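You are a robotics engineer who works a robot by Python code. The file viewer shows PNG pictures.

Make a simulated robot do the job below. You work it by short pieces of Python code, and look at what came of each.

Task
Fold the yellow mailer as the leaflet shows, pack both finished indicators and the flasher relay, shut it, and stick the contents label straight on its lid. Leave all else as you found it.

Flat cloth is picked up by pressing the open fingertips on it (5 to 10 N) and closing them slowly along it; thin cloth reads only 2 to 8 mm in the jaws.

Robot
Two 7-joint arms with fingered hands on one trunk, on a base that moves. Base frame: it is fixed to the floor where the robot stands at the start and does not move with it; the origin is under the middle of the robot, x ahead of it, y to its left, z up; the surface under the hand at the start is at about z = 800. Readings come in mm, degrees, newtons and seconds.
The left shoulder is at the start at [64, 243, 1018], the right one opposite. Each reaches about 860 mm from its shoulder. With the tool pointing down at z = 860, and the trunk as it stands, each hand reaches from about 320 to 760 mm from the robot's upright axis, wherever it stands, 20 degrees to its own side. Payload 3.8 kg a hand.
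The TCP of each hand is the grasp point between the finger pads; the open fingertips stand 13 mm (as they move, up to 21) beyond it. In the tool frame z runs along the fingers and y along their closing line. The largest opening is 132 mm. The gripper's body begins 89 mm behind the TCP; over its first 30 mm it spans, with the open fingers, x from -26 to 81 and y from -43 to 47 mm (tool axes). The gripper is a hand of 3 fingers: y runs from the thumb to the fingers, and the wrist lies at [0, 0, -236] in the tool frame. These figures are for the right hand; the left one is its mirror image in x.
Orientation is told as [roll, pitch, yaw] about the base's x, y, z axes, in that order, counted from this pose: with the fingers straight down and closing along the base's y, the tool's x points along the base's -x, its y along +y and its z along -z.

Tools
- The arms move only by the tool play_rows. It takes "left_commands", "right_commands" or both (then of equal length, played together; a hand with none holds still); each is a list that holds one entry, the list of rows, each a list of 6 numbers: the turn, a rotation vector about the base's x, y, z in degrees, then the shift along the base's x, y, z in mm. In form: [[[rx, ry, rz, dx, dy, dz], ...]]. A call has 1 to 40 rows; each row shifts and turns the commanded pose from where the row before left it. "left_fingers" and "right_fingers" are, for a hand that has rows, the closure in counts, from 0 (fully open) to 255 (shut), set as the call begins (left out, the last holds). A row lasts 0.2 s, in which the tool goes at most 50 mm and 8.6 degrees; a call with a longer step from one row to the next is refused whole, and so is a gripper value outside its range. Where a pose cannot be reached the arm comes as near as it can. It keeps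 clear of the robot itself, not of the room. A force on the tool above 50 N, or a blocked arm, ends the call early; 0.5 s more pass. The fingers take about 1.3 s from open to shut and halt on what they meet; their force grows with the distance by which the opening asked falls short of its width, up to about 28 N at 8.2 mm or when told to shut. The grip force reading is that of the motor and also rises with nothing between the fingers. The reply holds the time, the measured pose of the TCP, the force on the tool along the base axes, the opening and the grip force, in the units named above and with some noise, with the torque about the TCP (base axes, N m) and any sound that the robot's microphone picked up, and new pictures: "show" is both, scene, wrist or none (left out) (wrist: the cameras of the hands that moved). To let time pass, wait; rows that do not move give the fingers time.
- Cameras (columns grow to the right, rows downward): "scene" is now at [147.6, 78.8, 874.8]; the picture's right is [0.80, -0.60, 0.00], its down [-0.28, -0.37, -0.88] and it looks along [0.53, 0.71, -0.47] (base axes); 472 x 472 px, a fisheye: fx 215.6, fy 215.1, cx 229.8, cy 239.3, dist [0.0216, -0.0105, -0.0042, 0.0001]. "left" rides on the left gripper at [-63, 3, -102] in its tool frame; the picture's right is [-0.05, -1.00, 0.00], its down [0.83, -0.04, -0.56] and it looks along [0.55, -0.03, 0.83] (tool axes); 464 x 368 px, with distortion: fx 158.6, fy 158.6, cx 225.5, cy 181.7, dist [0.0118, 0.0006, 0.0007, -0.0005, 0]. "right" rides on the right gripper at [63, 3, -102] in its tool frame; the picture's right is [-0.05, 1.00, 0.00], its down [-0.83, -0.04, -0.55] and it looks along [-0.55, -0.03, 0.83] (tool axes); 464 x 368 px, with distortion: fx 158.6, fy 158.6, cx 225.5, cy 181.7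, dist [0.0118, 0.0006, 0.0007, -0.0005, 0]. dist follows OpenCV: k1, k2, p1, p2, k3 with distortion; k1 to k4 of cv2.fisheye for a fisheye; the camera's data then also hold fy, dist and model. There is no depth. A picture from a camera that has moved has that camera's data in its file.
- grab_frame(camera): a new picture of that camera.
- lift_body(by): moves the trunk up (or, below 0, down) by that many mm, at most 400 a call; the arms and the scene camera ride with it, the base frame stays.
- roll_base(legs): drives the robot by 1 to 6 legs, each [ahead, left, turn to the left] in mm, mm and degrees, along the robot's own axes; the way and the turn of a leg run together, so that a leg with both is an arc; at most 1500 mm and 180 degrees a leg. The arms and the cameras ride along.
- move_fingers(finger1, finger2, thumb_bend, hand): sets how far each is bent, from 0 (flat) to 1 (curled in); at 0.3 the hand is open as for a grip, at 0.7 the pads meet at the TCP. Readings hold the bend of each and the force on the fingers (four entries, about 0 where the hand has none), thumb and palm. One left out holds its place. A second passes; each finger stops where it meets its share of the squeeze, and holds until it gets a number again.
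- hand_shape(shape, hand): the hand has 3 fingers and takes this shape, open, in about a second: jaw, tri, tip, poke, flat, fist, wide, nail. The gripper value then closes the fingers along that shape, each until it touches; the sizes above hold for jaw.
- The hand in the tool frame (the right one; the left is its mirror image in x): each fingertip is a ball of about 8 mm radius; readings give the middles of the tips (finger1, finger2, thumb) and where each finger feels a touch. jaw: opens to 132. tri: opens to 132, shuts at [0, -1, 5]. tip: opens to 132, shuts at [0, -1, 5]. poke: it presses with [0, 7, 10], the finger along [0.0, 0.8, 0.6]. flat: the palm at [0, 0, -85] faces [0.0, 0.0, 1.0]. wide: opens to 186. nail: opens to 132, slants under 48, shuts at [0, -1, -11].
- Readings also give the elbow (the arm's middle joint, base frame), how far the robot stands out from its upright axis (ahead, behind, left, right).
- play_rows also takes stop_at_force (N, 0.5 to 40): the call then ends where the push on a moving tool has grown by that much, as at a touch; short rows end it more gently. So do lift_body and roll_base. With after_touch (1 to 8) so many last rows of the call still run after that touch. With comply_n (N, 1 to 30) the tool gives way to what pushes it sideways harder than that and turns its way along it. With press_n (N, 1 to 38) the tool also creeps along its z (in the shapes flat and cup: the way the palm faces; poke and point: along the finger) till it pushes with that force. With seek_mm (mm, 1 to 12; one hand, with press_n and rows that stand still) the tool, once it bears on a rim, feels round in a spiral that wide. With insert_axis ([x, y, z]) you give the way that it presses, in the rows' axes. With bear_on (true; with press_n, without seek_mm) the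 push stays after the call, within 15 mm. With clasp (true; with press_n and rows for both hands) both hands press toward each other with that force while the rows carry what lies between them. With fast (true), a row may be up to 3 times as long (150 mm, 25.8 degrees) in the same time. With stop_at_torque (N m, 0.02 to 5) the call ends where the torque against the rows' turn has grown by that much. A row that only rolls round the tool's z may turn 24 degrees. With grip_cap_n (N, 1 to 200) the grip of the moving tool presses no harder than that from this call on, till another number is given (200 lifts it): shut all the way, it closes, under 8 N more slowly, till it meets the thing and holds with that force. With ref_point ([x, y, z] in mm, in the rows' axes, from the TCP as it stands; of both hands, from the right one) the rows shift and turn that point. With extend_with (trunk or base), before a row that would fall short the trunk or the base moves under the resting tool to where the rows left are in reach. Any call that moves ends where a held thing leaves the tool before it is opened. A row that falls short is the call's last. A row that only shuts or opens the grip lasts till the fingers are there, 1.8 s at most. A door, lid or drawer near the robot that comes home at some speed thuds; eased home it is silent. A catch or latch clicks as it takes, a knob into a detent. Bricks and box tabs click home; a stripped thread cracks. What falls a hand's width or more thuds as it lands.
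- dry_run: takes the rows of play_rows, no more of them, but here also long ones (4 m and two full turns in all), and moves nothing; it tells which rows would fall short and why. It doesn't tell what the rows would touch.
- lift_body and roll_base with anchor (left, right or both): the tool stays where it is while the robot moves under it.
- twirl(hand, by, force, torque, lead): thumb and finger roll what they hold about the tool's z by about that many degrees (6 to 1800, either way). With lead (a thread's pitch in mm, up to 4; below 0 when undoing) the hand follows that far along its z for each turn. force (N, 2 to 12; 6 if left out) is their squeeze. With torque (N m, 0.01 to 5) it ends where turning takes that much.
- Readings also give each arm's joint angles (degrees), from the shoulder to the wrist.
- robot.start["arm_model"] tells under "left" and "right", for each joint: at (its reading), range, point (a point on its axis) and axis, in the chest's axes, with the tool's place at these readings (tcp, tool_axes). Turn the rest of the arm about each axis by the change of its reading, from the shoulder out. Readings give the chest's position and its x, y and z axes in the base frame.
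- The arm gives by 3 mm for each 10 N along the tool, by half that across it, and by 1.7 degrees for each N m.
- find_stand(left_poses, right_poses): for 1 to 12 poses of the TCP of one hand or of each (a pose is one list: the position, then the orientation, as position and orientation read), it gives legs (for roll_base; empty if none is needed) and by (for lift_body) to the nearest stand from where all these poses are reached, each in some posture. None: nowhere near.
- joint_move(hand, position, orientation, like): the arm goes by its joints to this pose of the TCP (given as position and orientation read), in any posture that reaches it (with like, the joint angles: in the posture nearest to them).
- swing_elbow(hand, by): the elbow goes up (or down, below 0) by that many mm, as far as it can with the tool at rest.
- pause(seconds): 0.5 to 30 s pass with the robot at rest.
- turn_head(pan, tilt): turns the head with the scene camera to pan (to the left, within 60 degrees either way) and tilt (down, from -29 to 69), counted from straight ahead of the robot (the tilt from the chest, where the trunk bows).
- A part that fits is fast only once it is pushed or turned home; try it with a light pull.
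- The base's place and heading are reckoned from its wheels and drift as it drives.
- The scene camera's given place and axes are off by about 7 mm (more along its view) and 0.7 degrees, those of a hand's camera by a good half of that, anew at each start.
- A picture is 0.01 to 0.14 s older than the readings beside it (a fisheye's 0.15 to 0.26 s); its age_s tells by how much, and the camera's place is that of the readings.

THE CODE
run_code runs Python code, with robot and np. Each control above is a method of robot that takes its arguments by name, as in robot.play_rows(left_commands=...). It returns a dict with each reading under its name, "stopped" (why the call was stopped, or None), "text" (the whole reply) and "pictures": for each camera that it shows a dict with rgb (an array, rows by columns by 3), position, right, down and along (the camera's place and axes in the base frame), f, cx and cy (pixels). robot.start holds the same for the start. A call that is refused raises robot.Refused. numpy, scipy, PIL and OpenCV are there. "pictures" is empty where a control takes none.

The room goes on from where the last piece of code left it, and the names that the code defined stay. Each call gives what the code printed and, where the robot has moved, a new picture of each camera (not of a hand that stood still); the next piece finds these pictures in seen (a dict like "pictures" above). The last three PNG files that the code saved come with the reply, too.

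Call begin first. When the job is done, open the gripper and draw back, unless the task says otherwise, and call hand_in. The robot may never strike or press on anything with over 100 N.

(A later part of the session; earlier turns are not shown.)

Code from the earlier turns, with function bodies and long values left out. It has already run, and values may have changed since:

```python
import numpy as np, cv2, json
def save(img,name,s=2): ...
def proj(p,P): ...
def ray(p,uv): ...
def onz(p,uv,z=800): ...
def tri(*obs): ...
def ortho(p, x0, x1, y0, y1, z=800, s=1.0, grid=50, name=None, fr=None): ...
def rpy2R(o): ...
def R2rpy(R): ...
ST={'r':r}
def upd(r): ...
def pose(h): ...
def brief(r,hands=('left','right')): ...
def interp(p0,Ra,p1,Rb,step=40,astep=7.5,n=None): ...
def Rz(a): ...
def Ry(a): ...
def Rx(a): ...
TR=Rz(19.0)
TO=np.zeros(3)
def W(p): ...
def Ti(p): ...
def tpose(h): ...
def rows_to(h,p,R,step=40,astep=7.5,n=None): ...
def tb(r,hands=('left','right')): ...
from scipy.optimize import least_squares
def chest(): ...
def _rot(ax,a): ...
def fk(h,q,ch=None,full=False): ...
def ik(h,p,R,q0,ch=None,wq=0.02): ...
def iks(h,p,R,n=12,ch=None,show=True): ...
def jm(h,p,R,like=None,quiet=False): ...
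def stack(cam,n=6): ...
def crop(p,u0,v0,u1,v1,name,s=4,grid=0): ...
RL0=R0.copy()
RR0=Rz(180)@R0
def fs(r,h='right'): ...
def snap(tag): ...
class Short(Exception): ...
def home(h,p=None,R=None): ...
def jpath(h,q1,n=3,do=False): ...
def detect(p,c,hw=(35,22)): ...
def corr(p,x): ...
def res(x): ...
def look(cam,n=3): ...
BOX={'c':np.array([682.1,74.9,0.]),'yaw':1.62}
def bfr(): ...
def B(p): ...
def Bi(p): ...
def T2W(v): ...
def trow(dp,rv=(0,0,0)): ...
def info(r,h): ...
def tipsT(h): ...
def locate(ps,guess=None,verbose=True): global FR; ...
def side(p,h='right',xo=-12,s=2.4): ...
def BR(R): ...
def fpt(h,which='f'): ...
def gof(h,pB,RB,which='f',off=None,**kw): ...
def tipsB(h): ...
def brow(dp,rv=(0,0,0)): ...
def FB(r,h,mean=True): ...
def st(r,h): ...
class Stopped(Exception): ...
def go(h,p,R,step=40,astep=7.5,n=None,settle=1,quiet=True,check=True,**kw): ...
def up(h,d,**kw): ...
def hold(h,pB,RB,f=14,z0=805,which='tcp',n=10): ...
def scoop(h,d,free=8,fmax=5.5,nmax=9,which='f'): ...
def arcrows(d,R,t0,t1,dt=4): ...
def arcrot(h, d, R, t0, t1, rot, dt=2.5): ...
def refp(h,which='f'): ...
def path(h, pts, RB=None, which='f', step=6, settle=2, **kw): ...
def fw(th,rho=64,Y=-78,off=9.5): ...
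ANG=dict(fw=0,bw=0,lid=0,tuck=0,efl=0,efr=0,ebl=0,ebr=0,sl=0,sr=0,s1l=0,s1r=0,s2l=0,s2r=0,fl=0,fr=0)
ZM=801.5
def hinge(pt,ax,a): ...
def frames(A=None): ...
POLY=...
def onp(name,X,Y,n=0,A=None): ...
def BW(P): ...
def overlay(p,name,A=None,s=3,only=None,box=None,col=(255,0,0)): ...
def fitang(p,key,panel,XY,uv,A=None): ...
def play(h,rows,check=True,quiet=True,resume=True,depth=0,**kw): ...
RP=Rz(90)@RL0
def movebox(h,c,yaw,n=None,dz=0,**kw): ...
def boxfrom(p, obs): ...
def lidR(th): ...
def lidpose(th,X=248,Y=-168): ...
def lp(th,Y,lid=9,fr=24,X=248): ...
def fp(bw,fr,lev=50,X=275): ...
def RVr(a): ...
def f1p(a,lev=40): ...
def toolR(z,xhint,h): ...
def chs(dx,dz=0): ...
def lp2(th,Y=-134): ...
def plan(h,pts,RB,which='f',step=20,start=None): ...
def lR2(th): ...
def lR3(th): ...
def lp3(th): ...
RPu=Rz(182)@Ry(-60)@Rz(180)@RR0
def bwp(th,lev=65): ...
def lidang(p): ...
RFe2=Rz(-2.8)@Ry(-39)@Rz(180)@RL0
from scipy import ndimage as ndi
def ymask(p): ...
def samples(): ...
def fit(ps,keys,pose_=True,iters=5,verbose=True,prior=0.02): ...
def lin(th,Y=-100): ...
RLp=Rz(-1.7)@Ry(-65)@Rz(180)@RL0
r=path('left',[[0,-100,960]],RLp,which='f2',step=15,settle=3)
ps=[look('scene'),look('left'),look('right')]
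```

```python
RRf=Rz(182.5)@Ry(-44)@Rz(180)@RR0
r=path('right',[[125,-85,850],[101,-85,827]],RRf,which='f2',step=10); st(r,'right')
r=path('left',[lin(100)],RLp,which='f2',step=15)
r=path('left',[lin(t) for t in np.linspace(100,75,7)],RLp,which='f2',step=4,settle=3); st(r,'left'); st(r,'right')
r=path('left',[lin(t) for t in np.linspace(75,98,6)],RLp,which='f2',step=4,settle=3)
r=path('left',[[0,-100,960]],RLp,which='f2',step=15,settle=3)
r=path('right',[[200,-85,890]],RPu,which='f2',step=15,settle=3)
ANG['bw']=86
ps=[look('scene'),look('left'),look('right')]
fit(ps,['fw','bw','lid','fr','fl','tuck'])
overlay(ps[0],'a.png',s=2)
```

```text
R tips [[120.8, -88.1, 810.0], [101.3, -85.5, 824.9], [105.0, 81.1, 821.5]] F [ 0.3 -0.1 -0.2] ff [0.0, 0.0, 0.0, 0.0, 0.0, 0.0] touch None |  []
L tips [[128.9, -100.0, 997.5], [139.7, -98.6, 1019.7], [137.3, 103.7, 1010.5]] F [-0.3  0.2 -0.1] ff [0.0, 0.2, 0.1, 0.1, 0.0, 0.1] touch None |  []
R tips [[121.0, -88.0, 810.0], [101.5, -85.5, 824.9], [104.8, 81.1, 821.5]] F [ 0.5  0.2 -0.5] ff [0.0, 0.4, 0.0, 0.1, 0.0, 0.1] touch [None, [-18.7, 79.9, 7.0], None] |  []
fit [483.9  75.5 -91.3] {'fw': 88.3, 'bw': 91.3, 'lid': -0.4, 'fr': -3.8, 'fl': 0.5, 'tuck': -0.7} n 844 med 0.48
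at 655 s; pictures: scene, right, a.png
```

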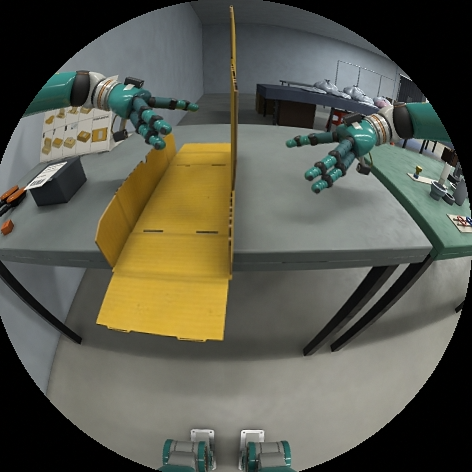

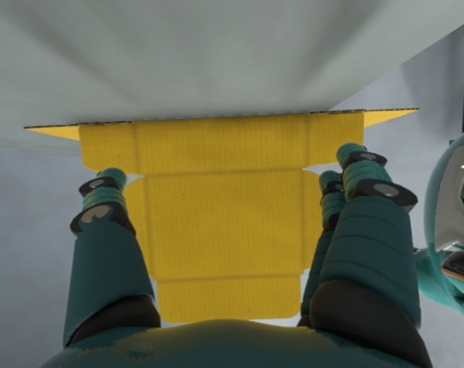

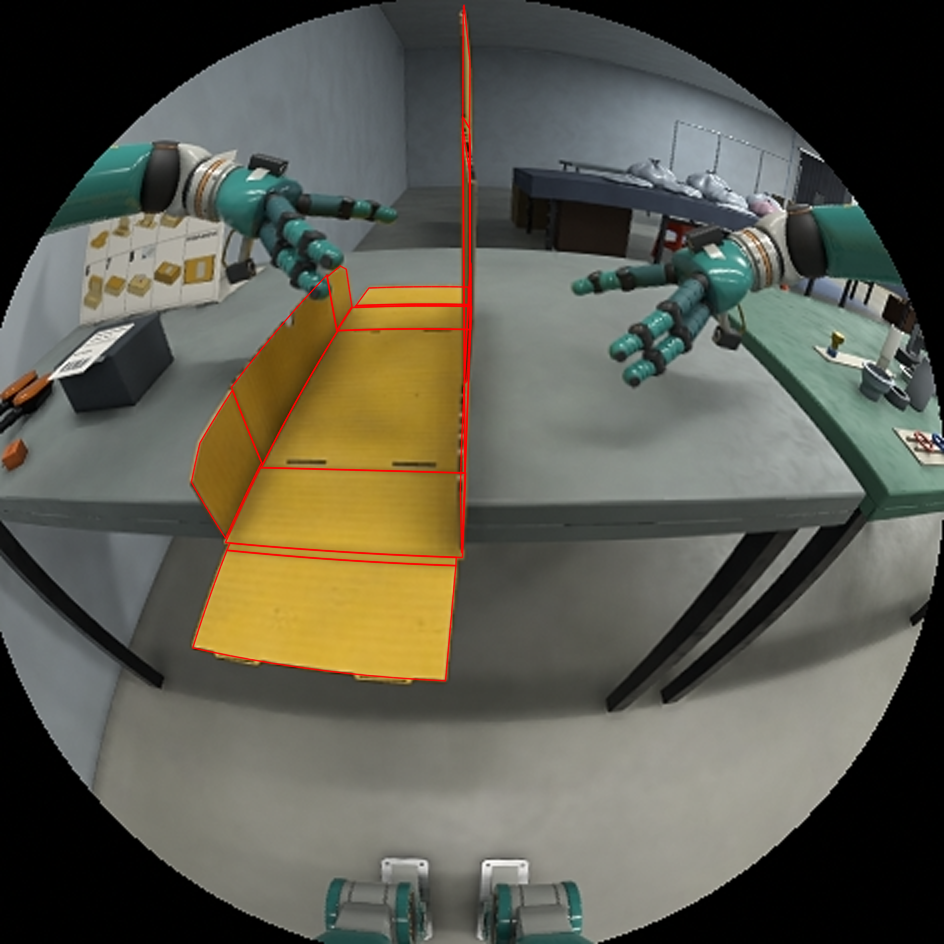

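```python
r=path('right',[[260,-85,960],[300,-150,1060]],[RPu,Rz(150)@Ry(-20)@Rz(180)@RR0],which='f2',step=25)
r=go('right',[330,-330,1060],Ry(-5)@RR0); tb(r,('right',))
r=path('left',[[-100,30,990]],Rz(140)@RL0,which='tcp',step=25)
r=upd(robot.hand_shape(hand='left',shape='jaw'))
r=gof('left',[-86,40,930],RP,which='tcp',left_fingers=190,settle=3); tb(r,('left',))
r=gof('left',[-86,40,862],RP,which='tcp',step=15,stop_at_force=6); st(r,'left')
r=play('left',[[0]*6]*3,left_fingers=255,grip_cap_n=20); fs(r,'left')
r=movebox('left',(470,40),-45)
r=movebox('left',(445,0),0)
ps=[look('scene'),look('left')]
BOX['yaw']=-6
fit(ps,['fw','bw'])
overlay(ps[0],'a.png',s=2)
```

```text
t 663.0 stopped: None
  right [ 329.6 -328.5 1061.1] [   0.2    4.7 -179.8] F [-0.1  0.6  0.5] w 155.3 g 0.0 J [114, 91, -98, 115, -74, 80, -47]
  > right joints allow a turn about the tool's z of: [220.0, -120.0]
t 669.6 stopped: None
  left [526.6 159.7 930.1] [ 0.1  0.2 -1.2] F [-0.2  1.   0. ] w 32.8 g 0.0 J [97, 35, -90, 50, -76, 80, -59]
  > left joints allow a turn about the tool's z of: [110.0, -230.0]
L tips [[-112.1, 50.9, 855.2], [-112.2, 26.6, 856.9], [-61.2, 39.1, 857.1]] F [ 1.2 -0.3 -0.4] ff [0.1, 0.0, 0.0, 0.1, 0.1, 0.0] touch None |  []
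jaw [[-11.9, 7.4, 5.2], [11.5, 7.1, 5.3], [0.2, -8.6, 2.9]] [0.71, 0.7, 0.71] [7.9, 8.3, 0.0, 0.0, 15.8, 0.0] 0.0 20.0 None
L tips [[-93.3, 51.6, 856.6], [-93.0, 28.2, 856.5], [-79.0, 39.5, 859.3]] F [ 0.1 -0.7  0.4] ff [8.2, 9.8, 0.0, 0.0, 17.8, 0.0] touch [[-11.2, 1.4, 3.6], [12.0, 2.1, 5.2], [0.0, -2.7, 4.7]] |  []
L tips [[-95.4, 50.9, 856.5], [-95.2, 27.5, 856.4], [-81.1, 38.8, 859.2]] F [ 0.1 -0.9 -0. ] ff [7.9, 9.6, 0.0, 0.0, 17.4, 0.0] touch [[-10.7, 0.4, 3.9], [11.6, 1.3, 5.1], [-0.3, -2.1, 3.7]] |  []
fit [444.7  -3.9  -1.6] {'fw': 142.6, 'bw': 91.1} n 442 med 0.45
at 680 s; pictures: scene, right, left, a.png
```

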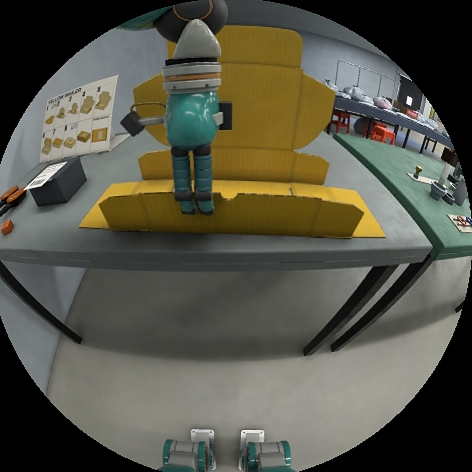

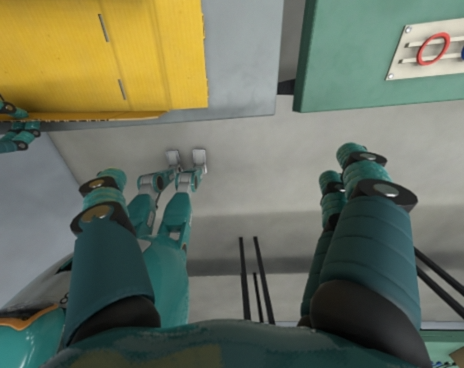

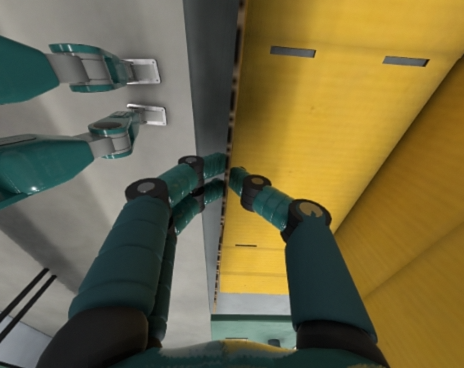

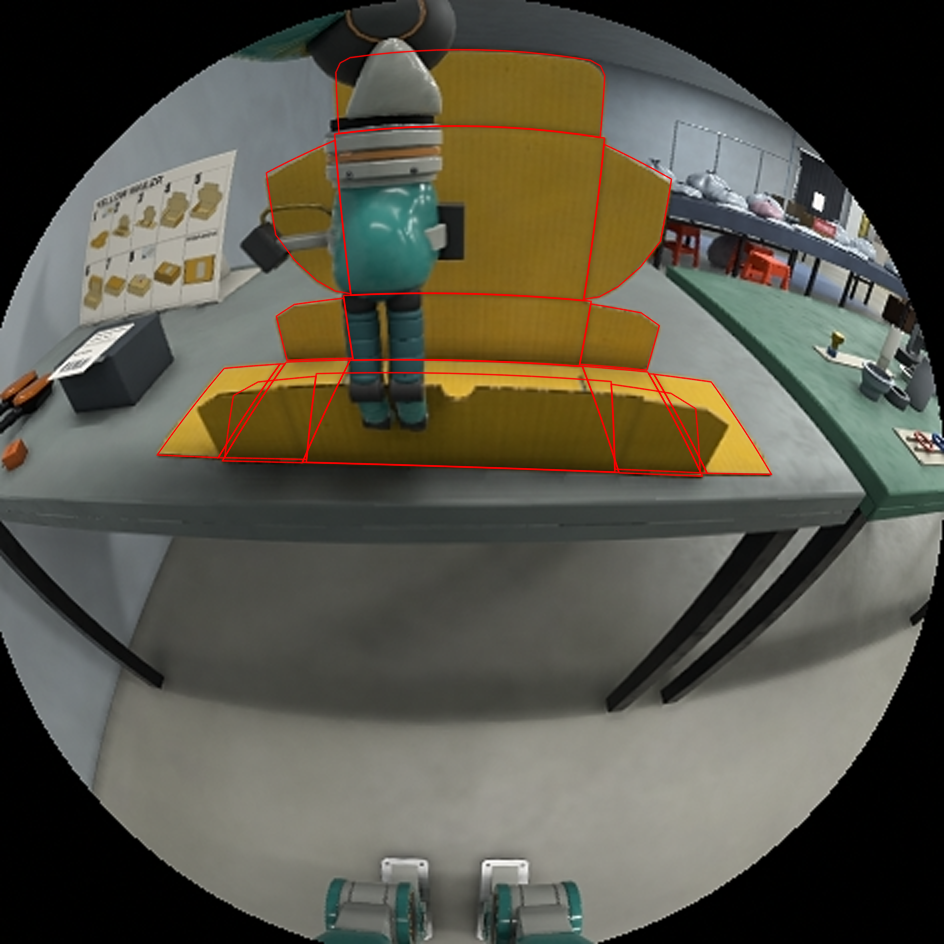

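```python
ANG['fw']=88.3
r=play('left',[[0]*6]*3,left_fingers=170,grip_cap_n=200)
up('left',75)
r=gof('left',[-60,150,960],Rz(30)@RL0,which='tcp')
r=upd(robot.roll_base(legs=[[70,0,0]])); print(r['robot x, y, heading'],r['stopped'])
r=gof('left',[-40,30,930],Ry(-15)@RL0,which='tcp',left_fingers=60,settle=3); tb(r,('left',))
r=upd(robot.hand_shape(hand='right',shape='jaw'))
r=play('right',[[0]*6]*3,right_fingers=222)
p=look('left'); locate([p]); sc=look('scene')
overlay(p,'a.png',s=2); overlay(sc,'b.png',s=2)
```

```text
[-11.6, -5.0, 19.3] None
t 689.0 stopped: None
  left [405.2  26.8 931. ] [  0.2 -14.9  -1.7] F [0.5 0.5 0.1] w 98.6 g 0.0 J [106, 40, -95, 113, -100, 70, 6]
  > left joints allow a turn about the tool's z of: [180.0, -170.0]
box [443.1  -3.5] -1.56 n 3 res 0.6
at 692 s; pictures: scene, right, left, a.png, b.png
```

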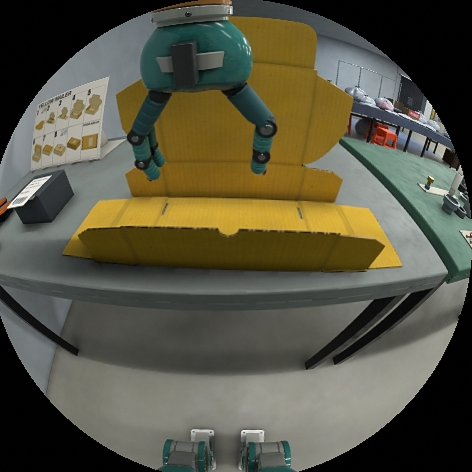

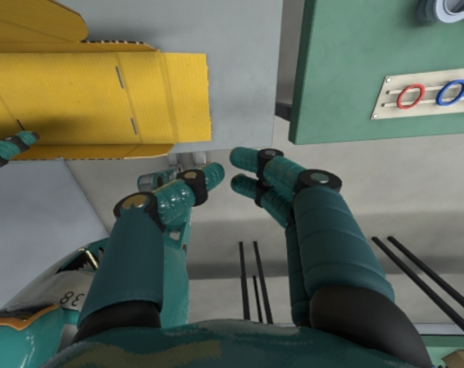

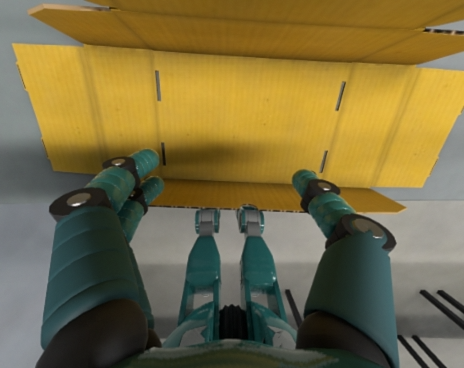

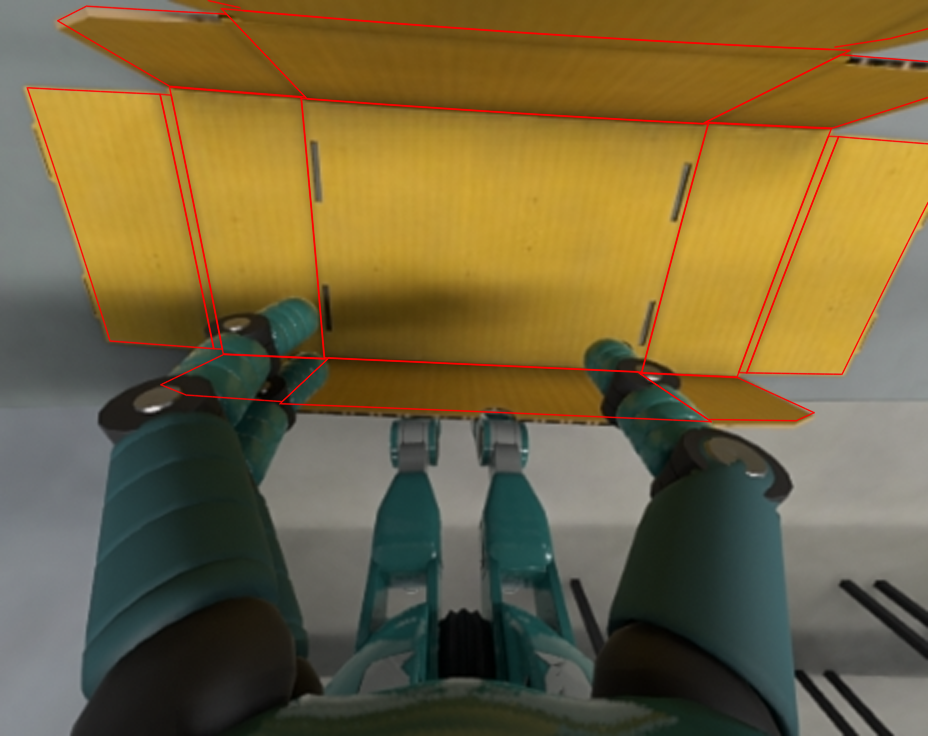

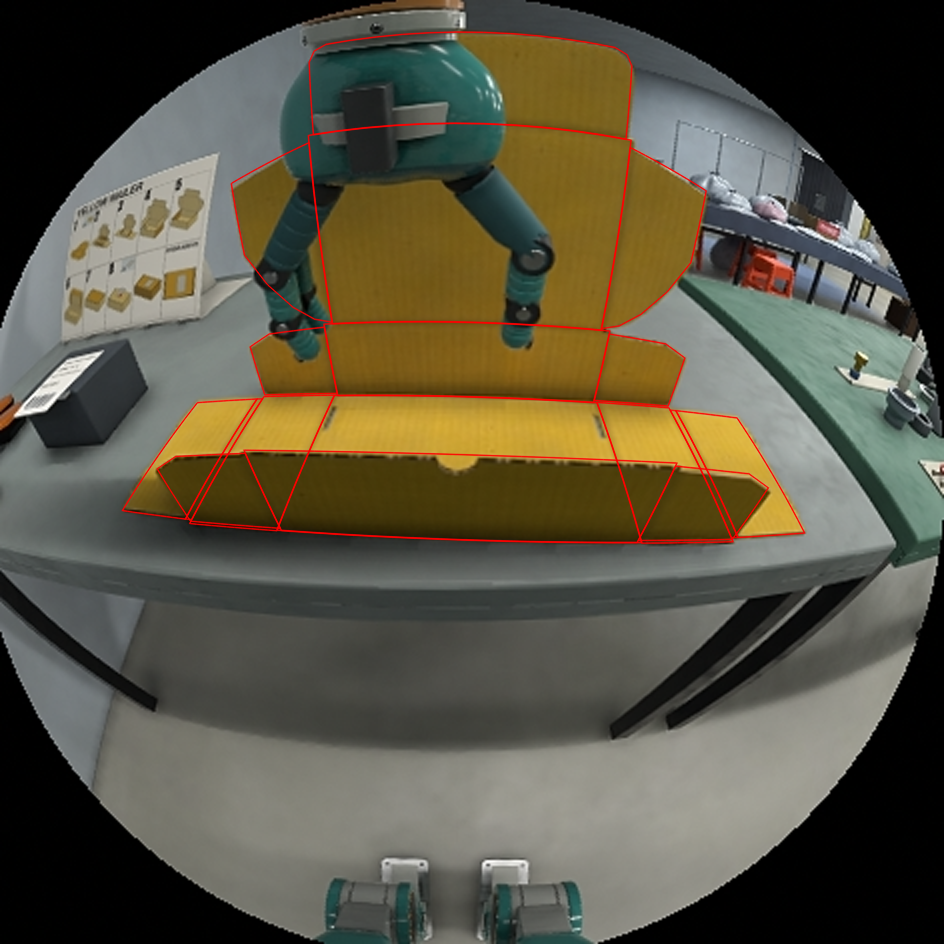

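```python
ANG['fw']=86
r=gof('left',[-15,50,900],RL0,which='tcp')
hold('left',[-15,50],RL0,f=15,z0=826)
RLb=Rz(25)@Ry(-55)@RR0
def lin(th,lid=-3): return onp('lid',235,-80,19,{'bw':th,'lid':lid})
r=path('right',[[-20,-200,1020],lin(100)],RLb,which='tcp',step=25); st(r,'right')
for t1 in (82,72):
    r=path('right',[lin(t1)],RLb,which='tcp',step=4,settle=3); print(t1,end=' '); st(r,'right')
fit([look('scene'),look('right')],['bw','lid'],pose_=False)
r=path('right',[lin(100)],RLb,which='tcp',step=3,settle=2)
r=path('right',[[0,-230,990]],RLb,which='tcp',step=15,settle=3)
ANG.update(bw=86,lid=0)
ps=[look('scene'),look('right')]; fit(ps,['bw','lid'],pose_=False); overlay(ps[1],'a.png',s=2)
```

```text
L tips [[-4.1, 106.1, 811.2], [-27.5, 107.1, 811.3], [-15.6, -12.3, 811.8]] F [-1.8  0.  13.7] ff [4.0, 5.8, 0.0, 0.0, 4.3, 0.0] touch [[-10.4, 63.1, 13.0], [11.3, 62.6, 12.5], [1.0, -66.0, 13.1]] |  []
Traceback (most recent call last):
  File "code86", line 7, in <module>
    r=path('right',[[-20,-200,1020],lin(100)],RLb,which='tcp',step=25); st(r,'right')
  File "code51", line 16, in path
    r=play(h,rows[i:i+40],**kw)
  File "code53", line 6, in play
    if 'fall short' in d['text']: raise Short(d['text'])
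                                  ^^^^^^^^^^^^^^^^^^^^^^
Short: right hand would fall short: row 11, 12 (row 11: joint 4 at its end (1 is at the shoulder); short by 4.0 mm and 2.0 degrees; another posture of the arm reaches the last pose; with extend_with the robot looks for a place from which the rows are in reach)
right fingertips at the last pose, as now bent (base frame): [[505.0, 74.0, 955.0], [495.0, 64.0, 936.0], [477.0, 93.0, 946.0]]
at 698 s; pictures: scene, left
```

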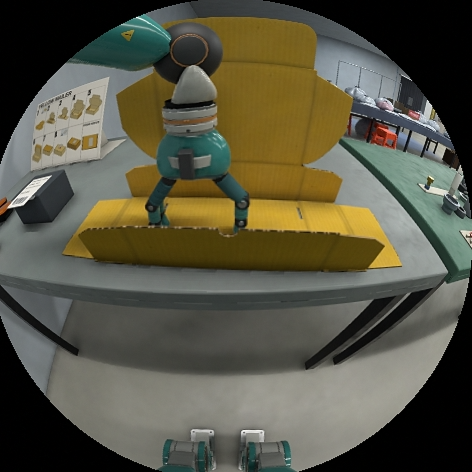

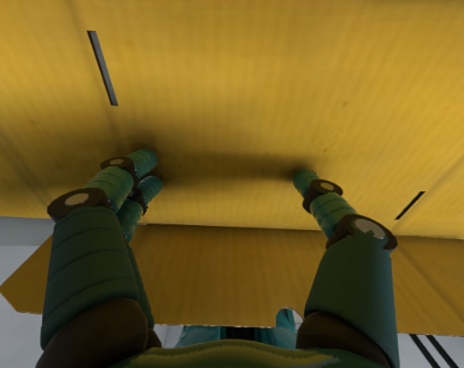

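```python
r=path('right',[[0,-190,965],lin(100)],[Rz(25)@Ry(-45)@RR0,RLb],which='tcp',step=25); st(r,'right')
for t1 in (82,72):
    r=path('right',[lin(t1)],RLb,which='tcp',step=4,settle=3); print(t1,end=' '); st(r,'right')
ANG.update(bw=75,lid=-5)
fit([look('scene'),look('right')],['bw','lid'],pose_=False)
r=path('right',[lin(100)],RLb,which='tcp',step=3,settle=2)
r=path('right',[[0,-230,965]],Rz(25)@Ry(-45)@RR0,which='tcp',step=15,settle=3)
ANG.update(bw=86,lid=0)
ps=[look('scene'),look('right')]; fit(ps,['bw','lid'],pose_=False); overlay(ps[1],'a.png',s=2)
```

```text
R tips [[62.1, -90.9, 954.5], [49.4, -96.3, 934.7], [41.3, -63.4, 945.8]] F [-0.2  0.1  0. ] ff [0.1, 0.1, 0.0, 0.1, 0.0, 0.0] touch None |  []
82 R tips [[106.3, -91.9, 961.6], [92.7, -96.9, 941.8], [84.7, -63.9, 952.6]] F [ 0.  -0.1 -0.5] ff [0.1, 0.0, 0.1, 0.0, 0.1, 0.0] touch None |  []
72 R tips [[133.8, -89.4, 956.4], [120.5, -96.0, 936.5], [112.5, -63.1, 947.6]] F [-0.2  0.  -0.1] ff [0.3, 0.0, 0.1, 0.1, 0.1, 0.1] touch None |  []
fit [443.1  -3.5  -1.6] {'bw': 67.9, 'lid': 0.4} n 383 med 0.47
fit [444.2  -3.5  -1.6] {'bw': 81.9, 'lid': -2.7} n 451 med 0.35
at 717 s; pictures: scene, right, left, a.png
```

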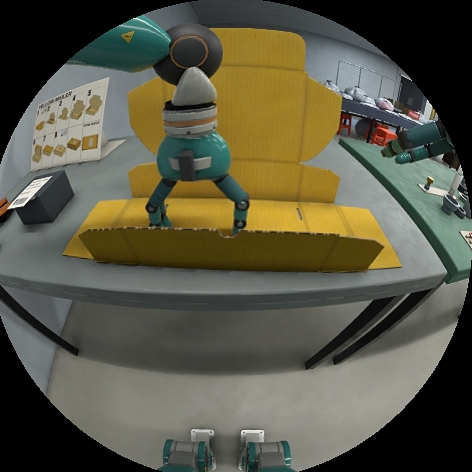

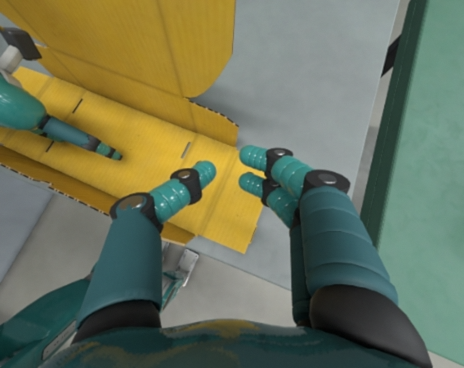

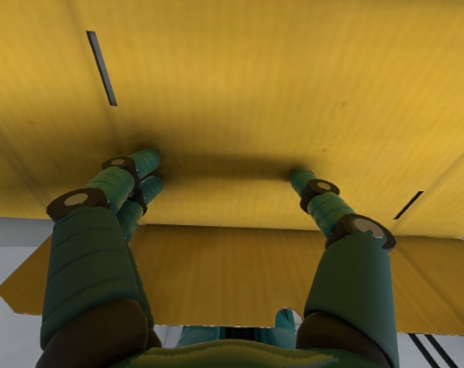

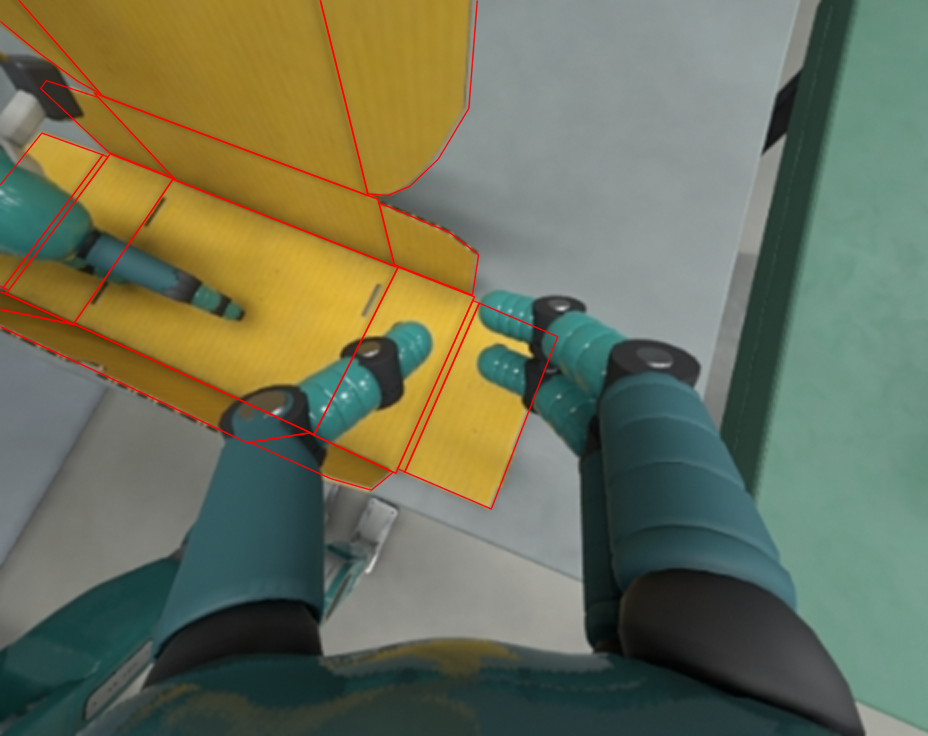

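```python
def spheres(h):
    t=np.array(ST['r'][h+'_fingertips']); S=[(t[0],8),(t[1],8),(t[2],8)]
    S+=[(t[0]+[0,18,-12],10),(t[1]+[0,18,-12],10),(t[2]+[0,-12,-17],10)]
    return S
def earpose(h,ear,a,Rb,lev=58,zc=846):
    s=1 if ear[2]=='l' else -1; f=-1 if ear[1]=='f' else 1
    A={ear:a}; P=onp(ear,f*(84.5+45),s*(125+lev),0,A); N=onp(ear,f*(84.5+45),s*(125+lev),1,A)-P
    N[2]=0; N/=np.linalg.norm(N); Tn=np.array([-N[1],N[0],0])
    S=spheres(h); sup=max((Rb@c)@N+r_ for c,r_ in S)
    near=max(S[:2],key=lambda c:(Rb@c[0])@N)[0]; w=np.clip(a/70,0,1)
    ref=Rb@((1-w)*near+w*S[2][0])
    tcp=P-N*(1.5+sup)-Tn*(ref@Tn); tcp[2]=zc
    return tcp
RE=Rx(62)@RR0
ts=list(range(-15,131,10)); pts=[earpose('right','efr',a,RE) for a in ts]; print(np.round(pts[0]),np.round(pts[-1]))
p0=pts[0]
print(robot.dry_run(right_commands=[plan('right',[[-90,-230,930],p0+[0,-10,60],p0]+pts[1::2],[Rx(35)@RR0]+[RE]*12,'tcp')])['text'])
```

```text
[-131. -173.  846.] [ -35. -111.  846.]
every row is in reach
right fingertips at the last pose, as now bent (base frame): [[440.0, 16.0, 829.0], [417.0, 9.0, 830.0], [424.0, 27.0, 859.0]]
at 717 s; pictures: scene
```

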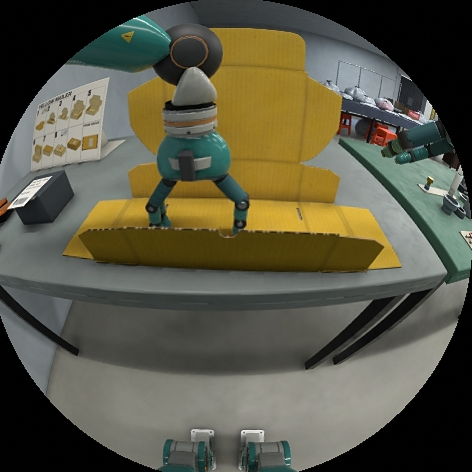

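```python
r=path('right',[[-90,-230,930],p0+[0,-10,60],p0],[Rx(35)@RR0,RE,RE],which='tcp',step=20); tb(r,('right',))
def earsweep(h,ear,Rf,a0,a1,step=5,show=True):
    ts=np.linspace(a0,a1,int(abs(a1-a0)/8)+2); Rs=[Rf(a) for a in ts]
    r=path(h,[earpose(h,ear,a,R) for a,R in zip(ts,Rs)],Rs,which='tcp',step=step,settle=3)
    if show: print(a1,end=' '); st(r,h)
    return r
for a,b in ((-15,30),(30,80),(80,125)): r=earsweep('right','efr',lambda a:RE,a,b)
overlay(look('right'),'a.png',A={'efr':125},s=2)
r=earsweep('right','efr',lambda a:RE,125,65,step=4)
r=path('right',[[-60,-200,900]],Rx(45)@RR0,which='tcp',step=15,settle=3)
overlay(look('right'),'b.png',A={'efr':90},s=2); overlay(look('scene'),'c.png',A={'efr':90},s=2)
```

```text
t 721.6 stopped: None
  right [ 307.5 -173.9  844.7] [-6.220e+01 -1.000e-01  1.783e+02] F [-0.3  0.   0.3] w 16.9 g 0.0 J [53, 82, -87, 112, -12, 33, -122]
  > right joints allow a turn about the tool's z of: [340.0, -90.0]
30 R tips [[-61.2, -187.4, 829.1], [-85.9, -187.0, 829.6], [-72.9, -172.3, 859.5]] F [-0.9 -1.   0.2] ff [0.9, 0.0, 0.0, 0.0, 0.4, 0.0] touch [[16.5, 16.6, 13.9], None, [5.1, -19.1, 14.9]] |  []
80 R tips [[-20.6, -160.2, 830.1], [-45.6, -160.6, 829.7], [-33.8, -145.3, 860.6]] F [-0.3 -0.8 -0. ] ff [0.0, 0.1, 0.1, 0.0, 0.7, 0.1] touch [None, None, [5.3, -20.3, 12.6]] |  []
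125 R tips [[-21.4, -112.9, 829.5], [-46.4, -113.7, 829.3], [-34.5, -98.5, 860.2]] F [ 0.2 -1.   0.3] ff [0.1, 0.0, 0.0, 0.1, 0.9, 0.1] touch [None, None, [-5.5, -19.4, 14.2]] |  []
65 R tips [[-28.6, -171.6, 830.4], [-53.6, -172.2, 830.4], [-41.5, -157.0, 861.2]] F [0.  0.1 0.4] ff [0.0, 0.0, 0.1, 0.1, 0.1, 0.0] touch None |  []
at 739 s; pictures: scene, right, a.png, b.png, c.png
```

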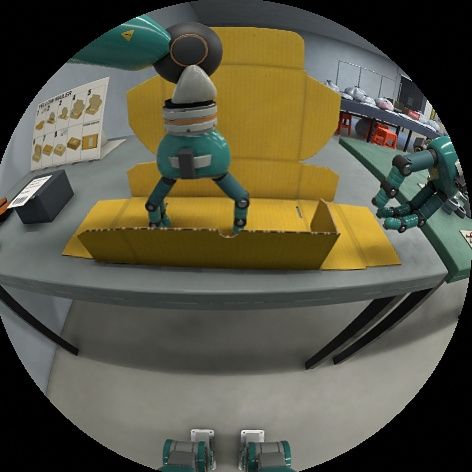

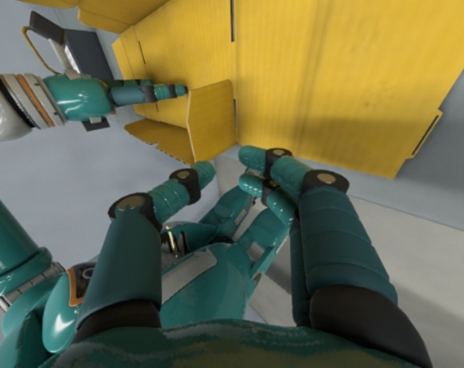

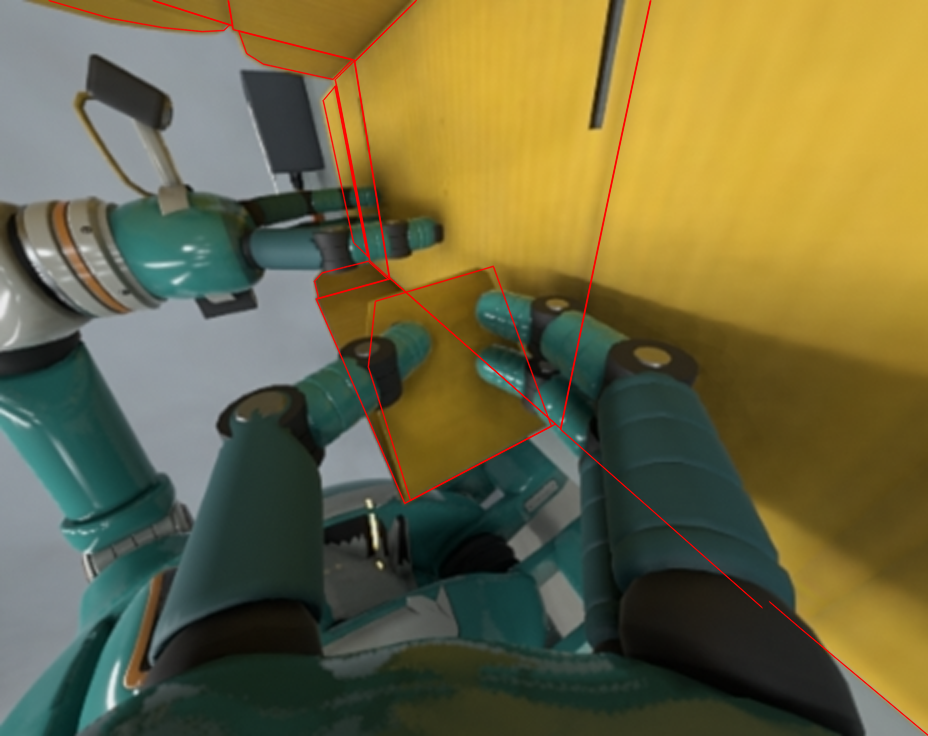

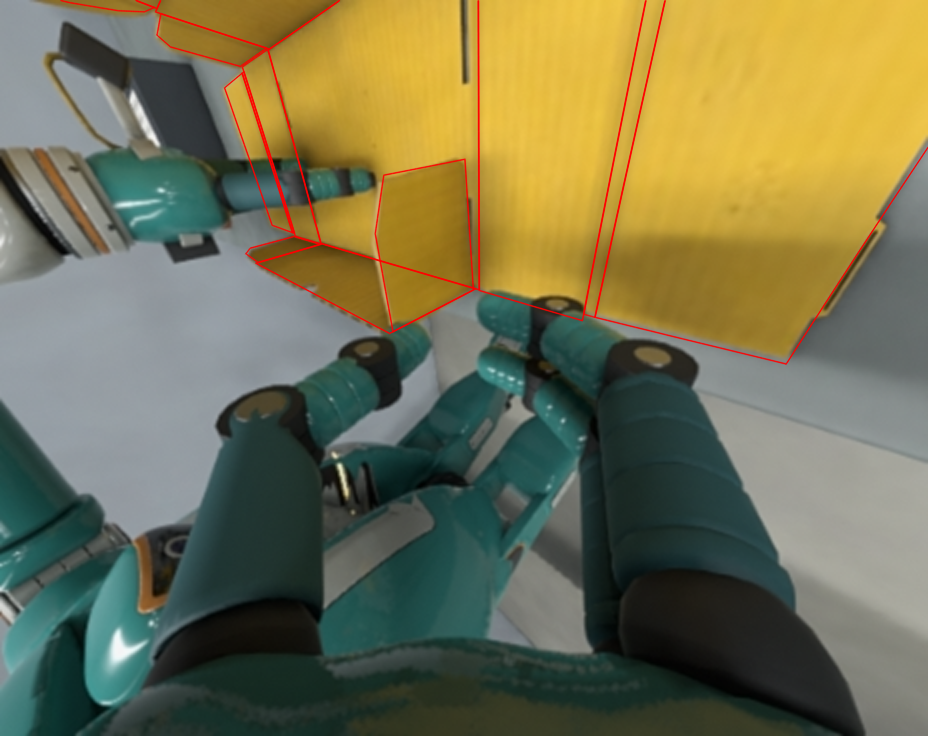

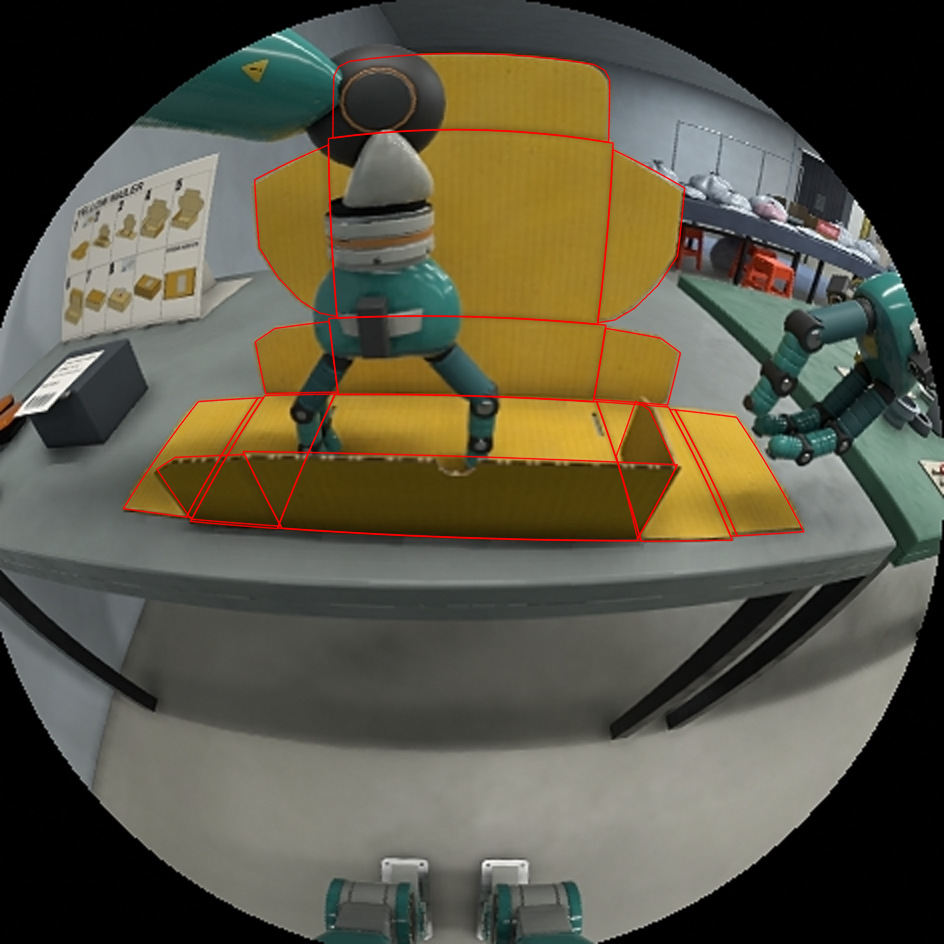

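```python
ANG['efr']=90
REb=lambda a: Rz(-25*np.clip((a-60)/65,0,1))@RE
p0=earpose('right','ebr',-12,RE); print(np.round(p0))
way=[[40,-250,880],[p0[0],-250,852],p0]
ts=list(range(10,131,20))
d=robot.dry_run(right_commands=[plan('right',way+[earpose('right','ebr',a,REb(a)) for a in ts],[RE]*3+[REb(a) for a in ts],'tcp')])['text']; print(d)
assert 'short' not in d
r=path('right',way,RE,which='tcp',step=18,stop_at_force=5); st(r,'right')
for a,b in ((-12,30),(30,80),(80,125)): r=earsweep('right','ebr',REb,a,b)
overlay(look('right'),'a.png',A={'ebr':125},s=2)
r=earsweep('right','ebr',REb,125,70,step=4)
r=path('right',[[-20,-200,910]],Rx(45)@RR0,which='tcp',step=15,settle=3)
ANG['ebr']=90
overlay(look('right'),'b.png',s=2); overlay(look('scene'),'c.png',s=2)
```

```text
[ 130. -175.  846.]
right hand would fall short: row 2 (row 2: the arm is stretched; short by 10.0 mm and 0.0 degrees; another posture of the arm reaches the last pose; with extend_with the robot looks for a place from which the rows are in reach)
right fingertips at the last pose, as now bent (base frame): [[500.0, 46.0, 830.0], [476.0, 49.0, 830.0], [490.0, 63.0, 860.0]]
Traceback (most recent call last):
  File "code90", line 8, in <module>
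    assert 'short' not in d
           ^^^^^^^^^^^^^^^^
AssertionError
at 739 s; pictures: scene
```

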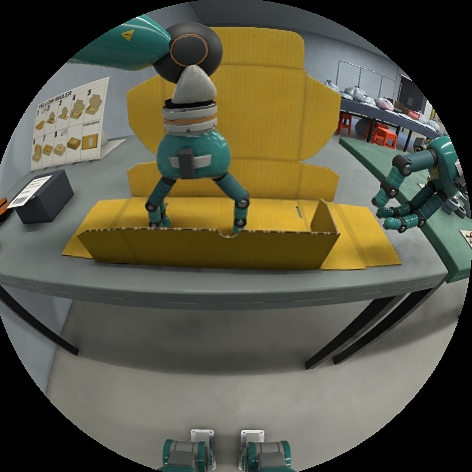

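```python
REb=lambda a: Rz(-4-21*np.clip((a-60)/65,0,1))@RE
p0=earpose('right','ebr',-10,REb(0)); print(np.round(p0))
way=[[40,-238,870],[p0[0],-236,852],p0]; Rw=[Rz(-15)@RE,Rz(-15)@RE,REb(0)]
d=robot.dry_run(right_commands=[plan('right',way+[earpose('right','ebr',a,REb(a)) for a in ts],Rw+[REb(a) for a in ts],'tcp')])['text']; print(d)
assert 'short' not in d
r=path('right',way,Rw,which='tcp',step=18,stop_at_force=5); st(r,'right')
for a,b in ((-10,30),(30,80),(80,125)): r=earsweep('right','ebr',REb,a,b)
overlay(look('right'),'a.png',A={'ebr':125},s=2)
r=earsweep('right','ebr',REb,125,70,step=4)
r=path('right',[[-20,-200,910]],Rx(45)@RR0,which='tcp',step=15,settle=3)
ANG['ebr']=90
overlay(look('right'),'b.png',s=2); overlay(look('scene'),'c.png',s=2)
```

```text
[ 129. -177.  846.]
every row is in reach
right fingertips at the last pose, as now bent (base frame): [[500.0, 46.0, 830.0], [476.0, 49.0, 830.0], [490.0, 63.0, 860.0]]
R tips [[143.1, -178.7, 829.5], [118.1, -177.6, 829.3], [131.0, -163.1, 860.1]] F [-0.3  0.1 -0.2] ff [0.0, 0.0, 0.1, 0.0, 0.0, 0.0] touch None |  []
30 R tips [[91.5, -189.3, 830.5], [67.2, -188.3, 829.2], [79.4, -173.9, 861.2]] F [ 1.2 -0.1 -0.3] ff [0.0, 0.9, 0.0, 0.0, 0.1, 0.0] touch [None, [-17.3, 15.8, 12.0], None] |  []
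80 R tips [[44.4, -162.3, 828.4], [20.5, -158.2, 829.1], [34.2, -145.4, 859.1]] F [ 0.4 -0.8 -0. ] ff [0.1, 0.0, 0.1, 0.0, 1.0, 0.1] touch [None, None, [-5.1, -19.6, 14.6]] |  []
125 R tips [[44.6, -117.0, 829.4], [22.5, -107.1, 830.2], [39.0, -98.4, 860.3]] F [-0.5 -1.2  0.1] ff [0.0, 0.0, 0.1, 0.0, 1.2, 0.1] touch [None, None, [5.4, -19.6, 15.3]] |  []
70 R tips [[51.4, -170.6, 830.7], [27.3, -168.1, 831.5], [40.3, -154.5, 861.4]] F [-0.  -0.3  0. ] ff [0.0, 0.0, 0.1, 0.1, 0.1, 0.1] touch None |  []
at 768 s; pictures: scene, right, a.png, b.png, c.png
```

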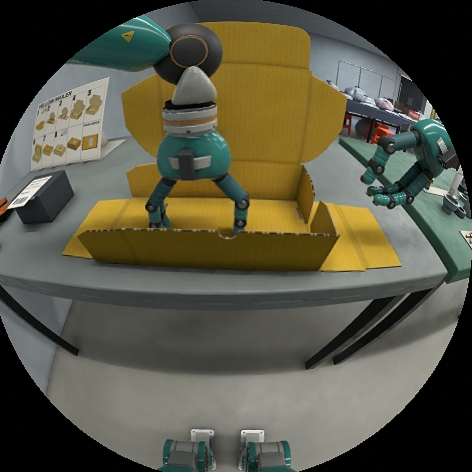

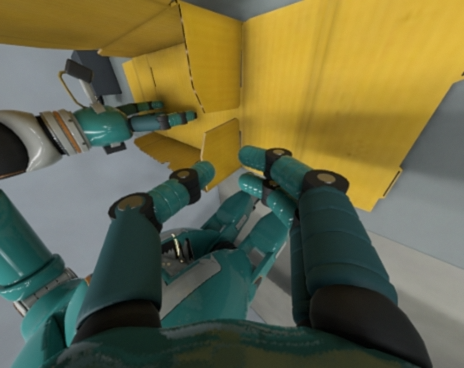

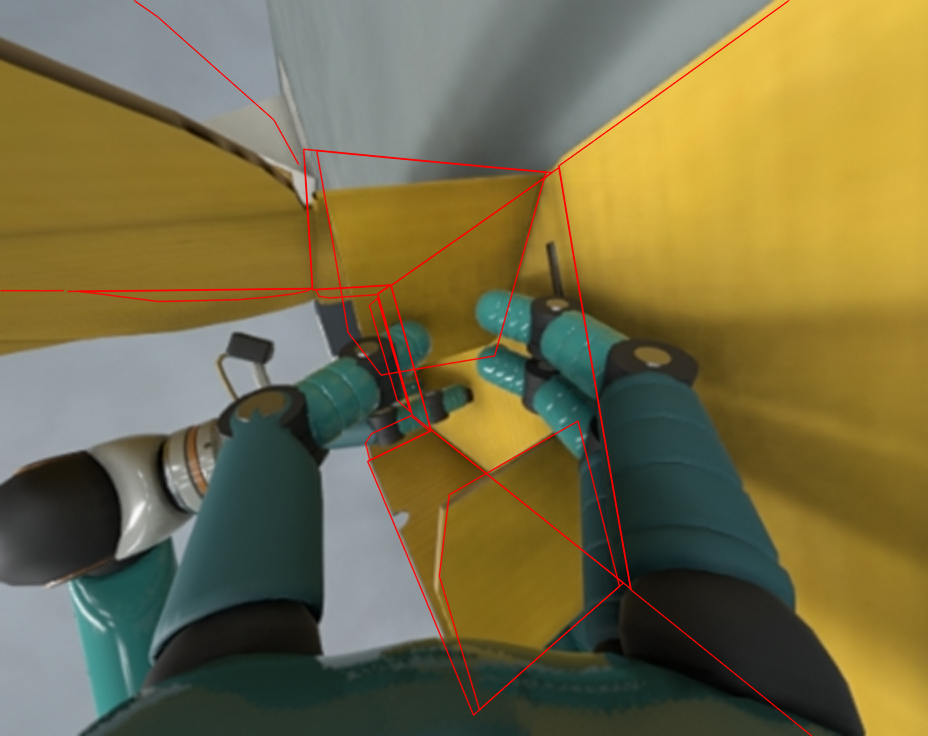

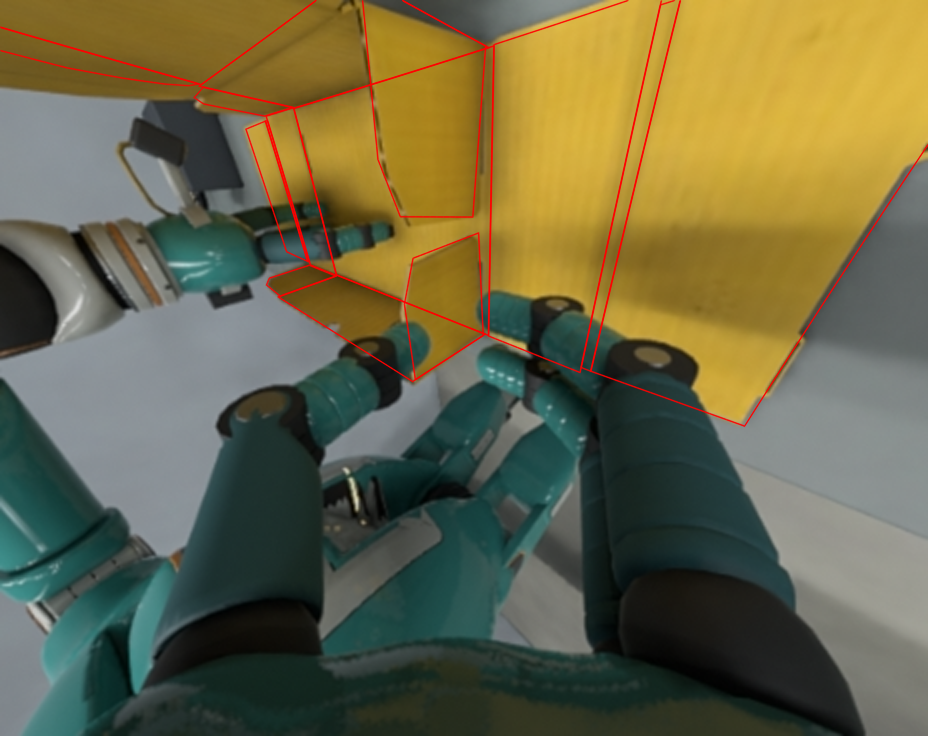

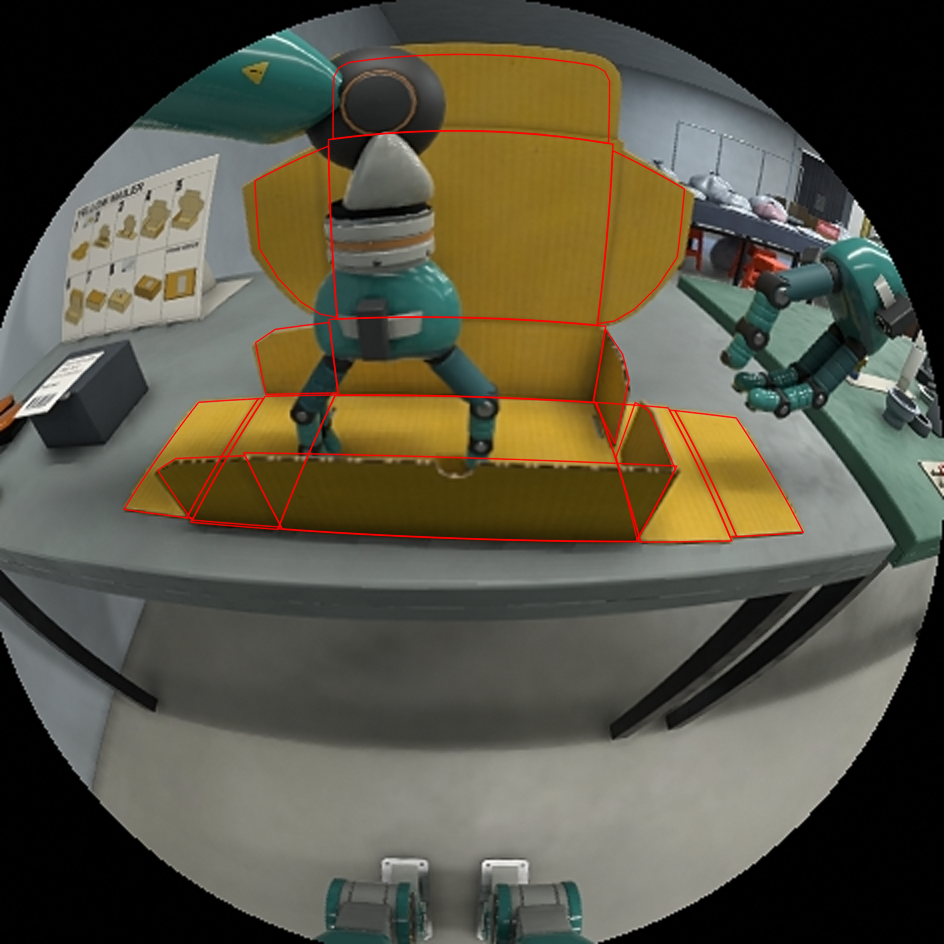

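```python
ANG['bw']=86
up('left',120)
r=gof('left',[-40,200,950],Rx(-15)@RL0,which='tcp',left_fingers=222)
r=gof('right',[-30,-60,940],RR0,which='tcp',right_fingers=60,settle=3)
r=gof('right',[-40,-20,940],Ry(-15)@RR0,which='tcp',settle=3)
p=look('right'); locate([p]); ps=[p,look('scene')]; fit(ps,['bw','lid'],pose_=False)
overlay(p,'a.png',s=2)
r=gof('right',[-15,-40,900],RR0,which='tcp')
hold('right',[-15,-40],RR0,f=15,z0=826)
REl=Rx(-62)@RL0
ts=list(range(-15,131,10)); pts=[earpose('left','efl',a,REl) for a in ts]; p0=pts[0]; print(np.round(p0))
d=robot.dry_run(left_commands=[plan('left',[[-90,220,930],p0+[0,10,60],p0]+pts[1::2],[Rx(-35)@RL0]+[REl]*12,'tcp')])['text']; print(d)
```

```text
box [443.4  -2.4] -1.92 n 2 res 0.1
fit [443.5  -2.4  -1.6] {'bw': 87.5, 'lid': -3.0} n 453 med 0.5
R tips [[-1.5, -95.1, 811.3], [-25.3, -95.8, 811.3], [-15.2, 21.0, 812.3]] F [-1.7 -0.9 14.3] ff [3.6, 5.0, 0.1, 0.1, 6.5, 0.0] touch [[9.9, 61.6, 12.8], [-12.7, 63.2, 12.6], [-2.2, -65.2, 12.8]] |  []
[-130.  174.  846.]
every row is in reach
left fingertips at the last pose, as now bent (base frame): [[366.0, 256.0, 829.0], [343.0, 249.0, 829.0], [359.0, 238.0, 860.0]]
at 781 s; pictures: scene, right, left, a.png
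```

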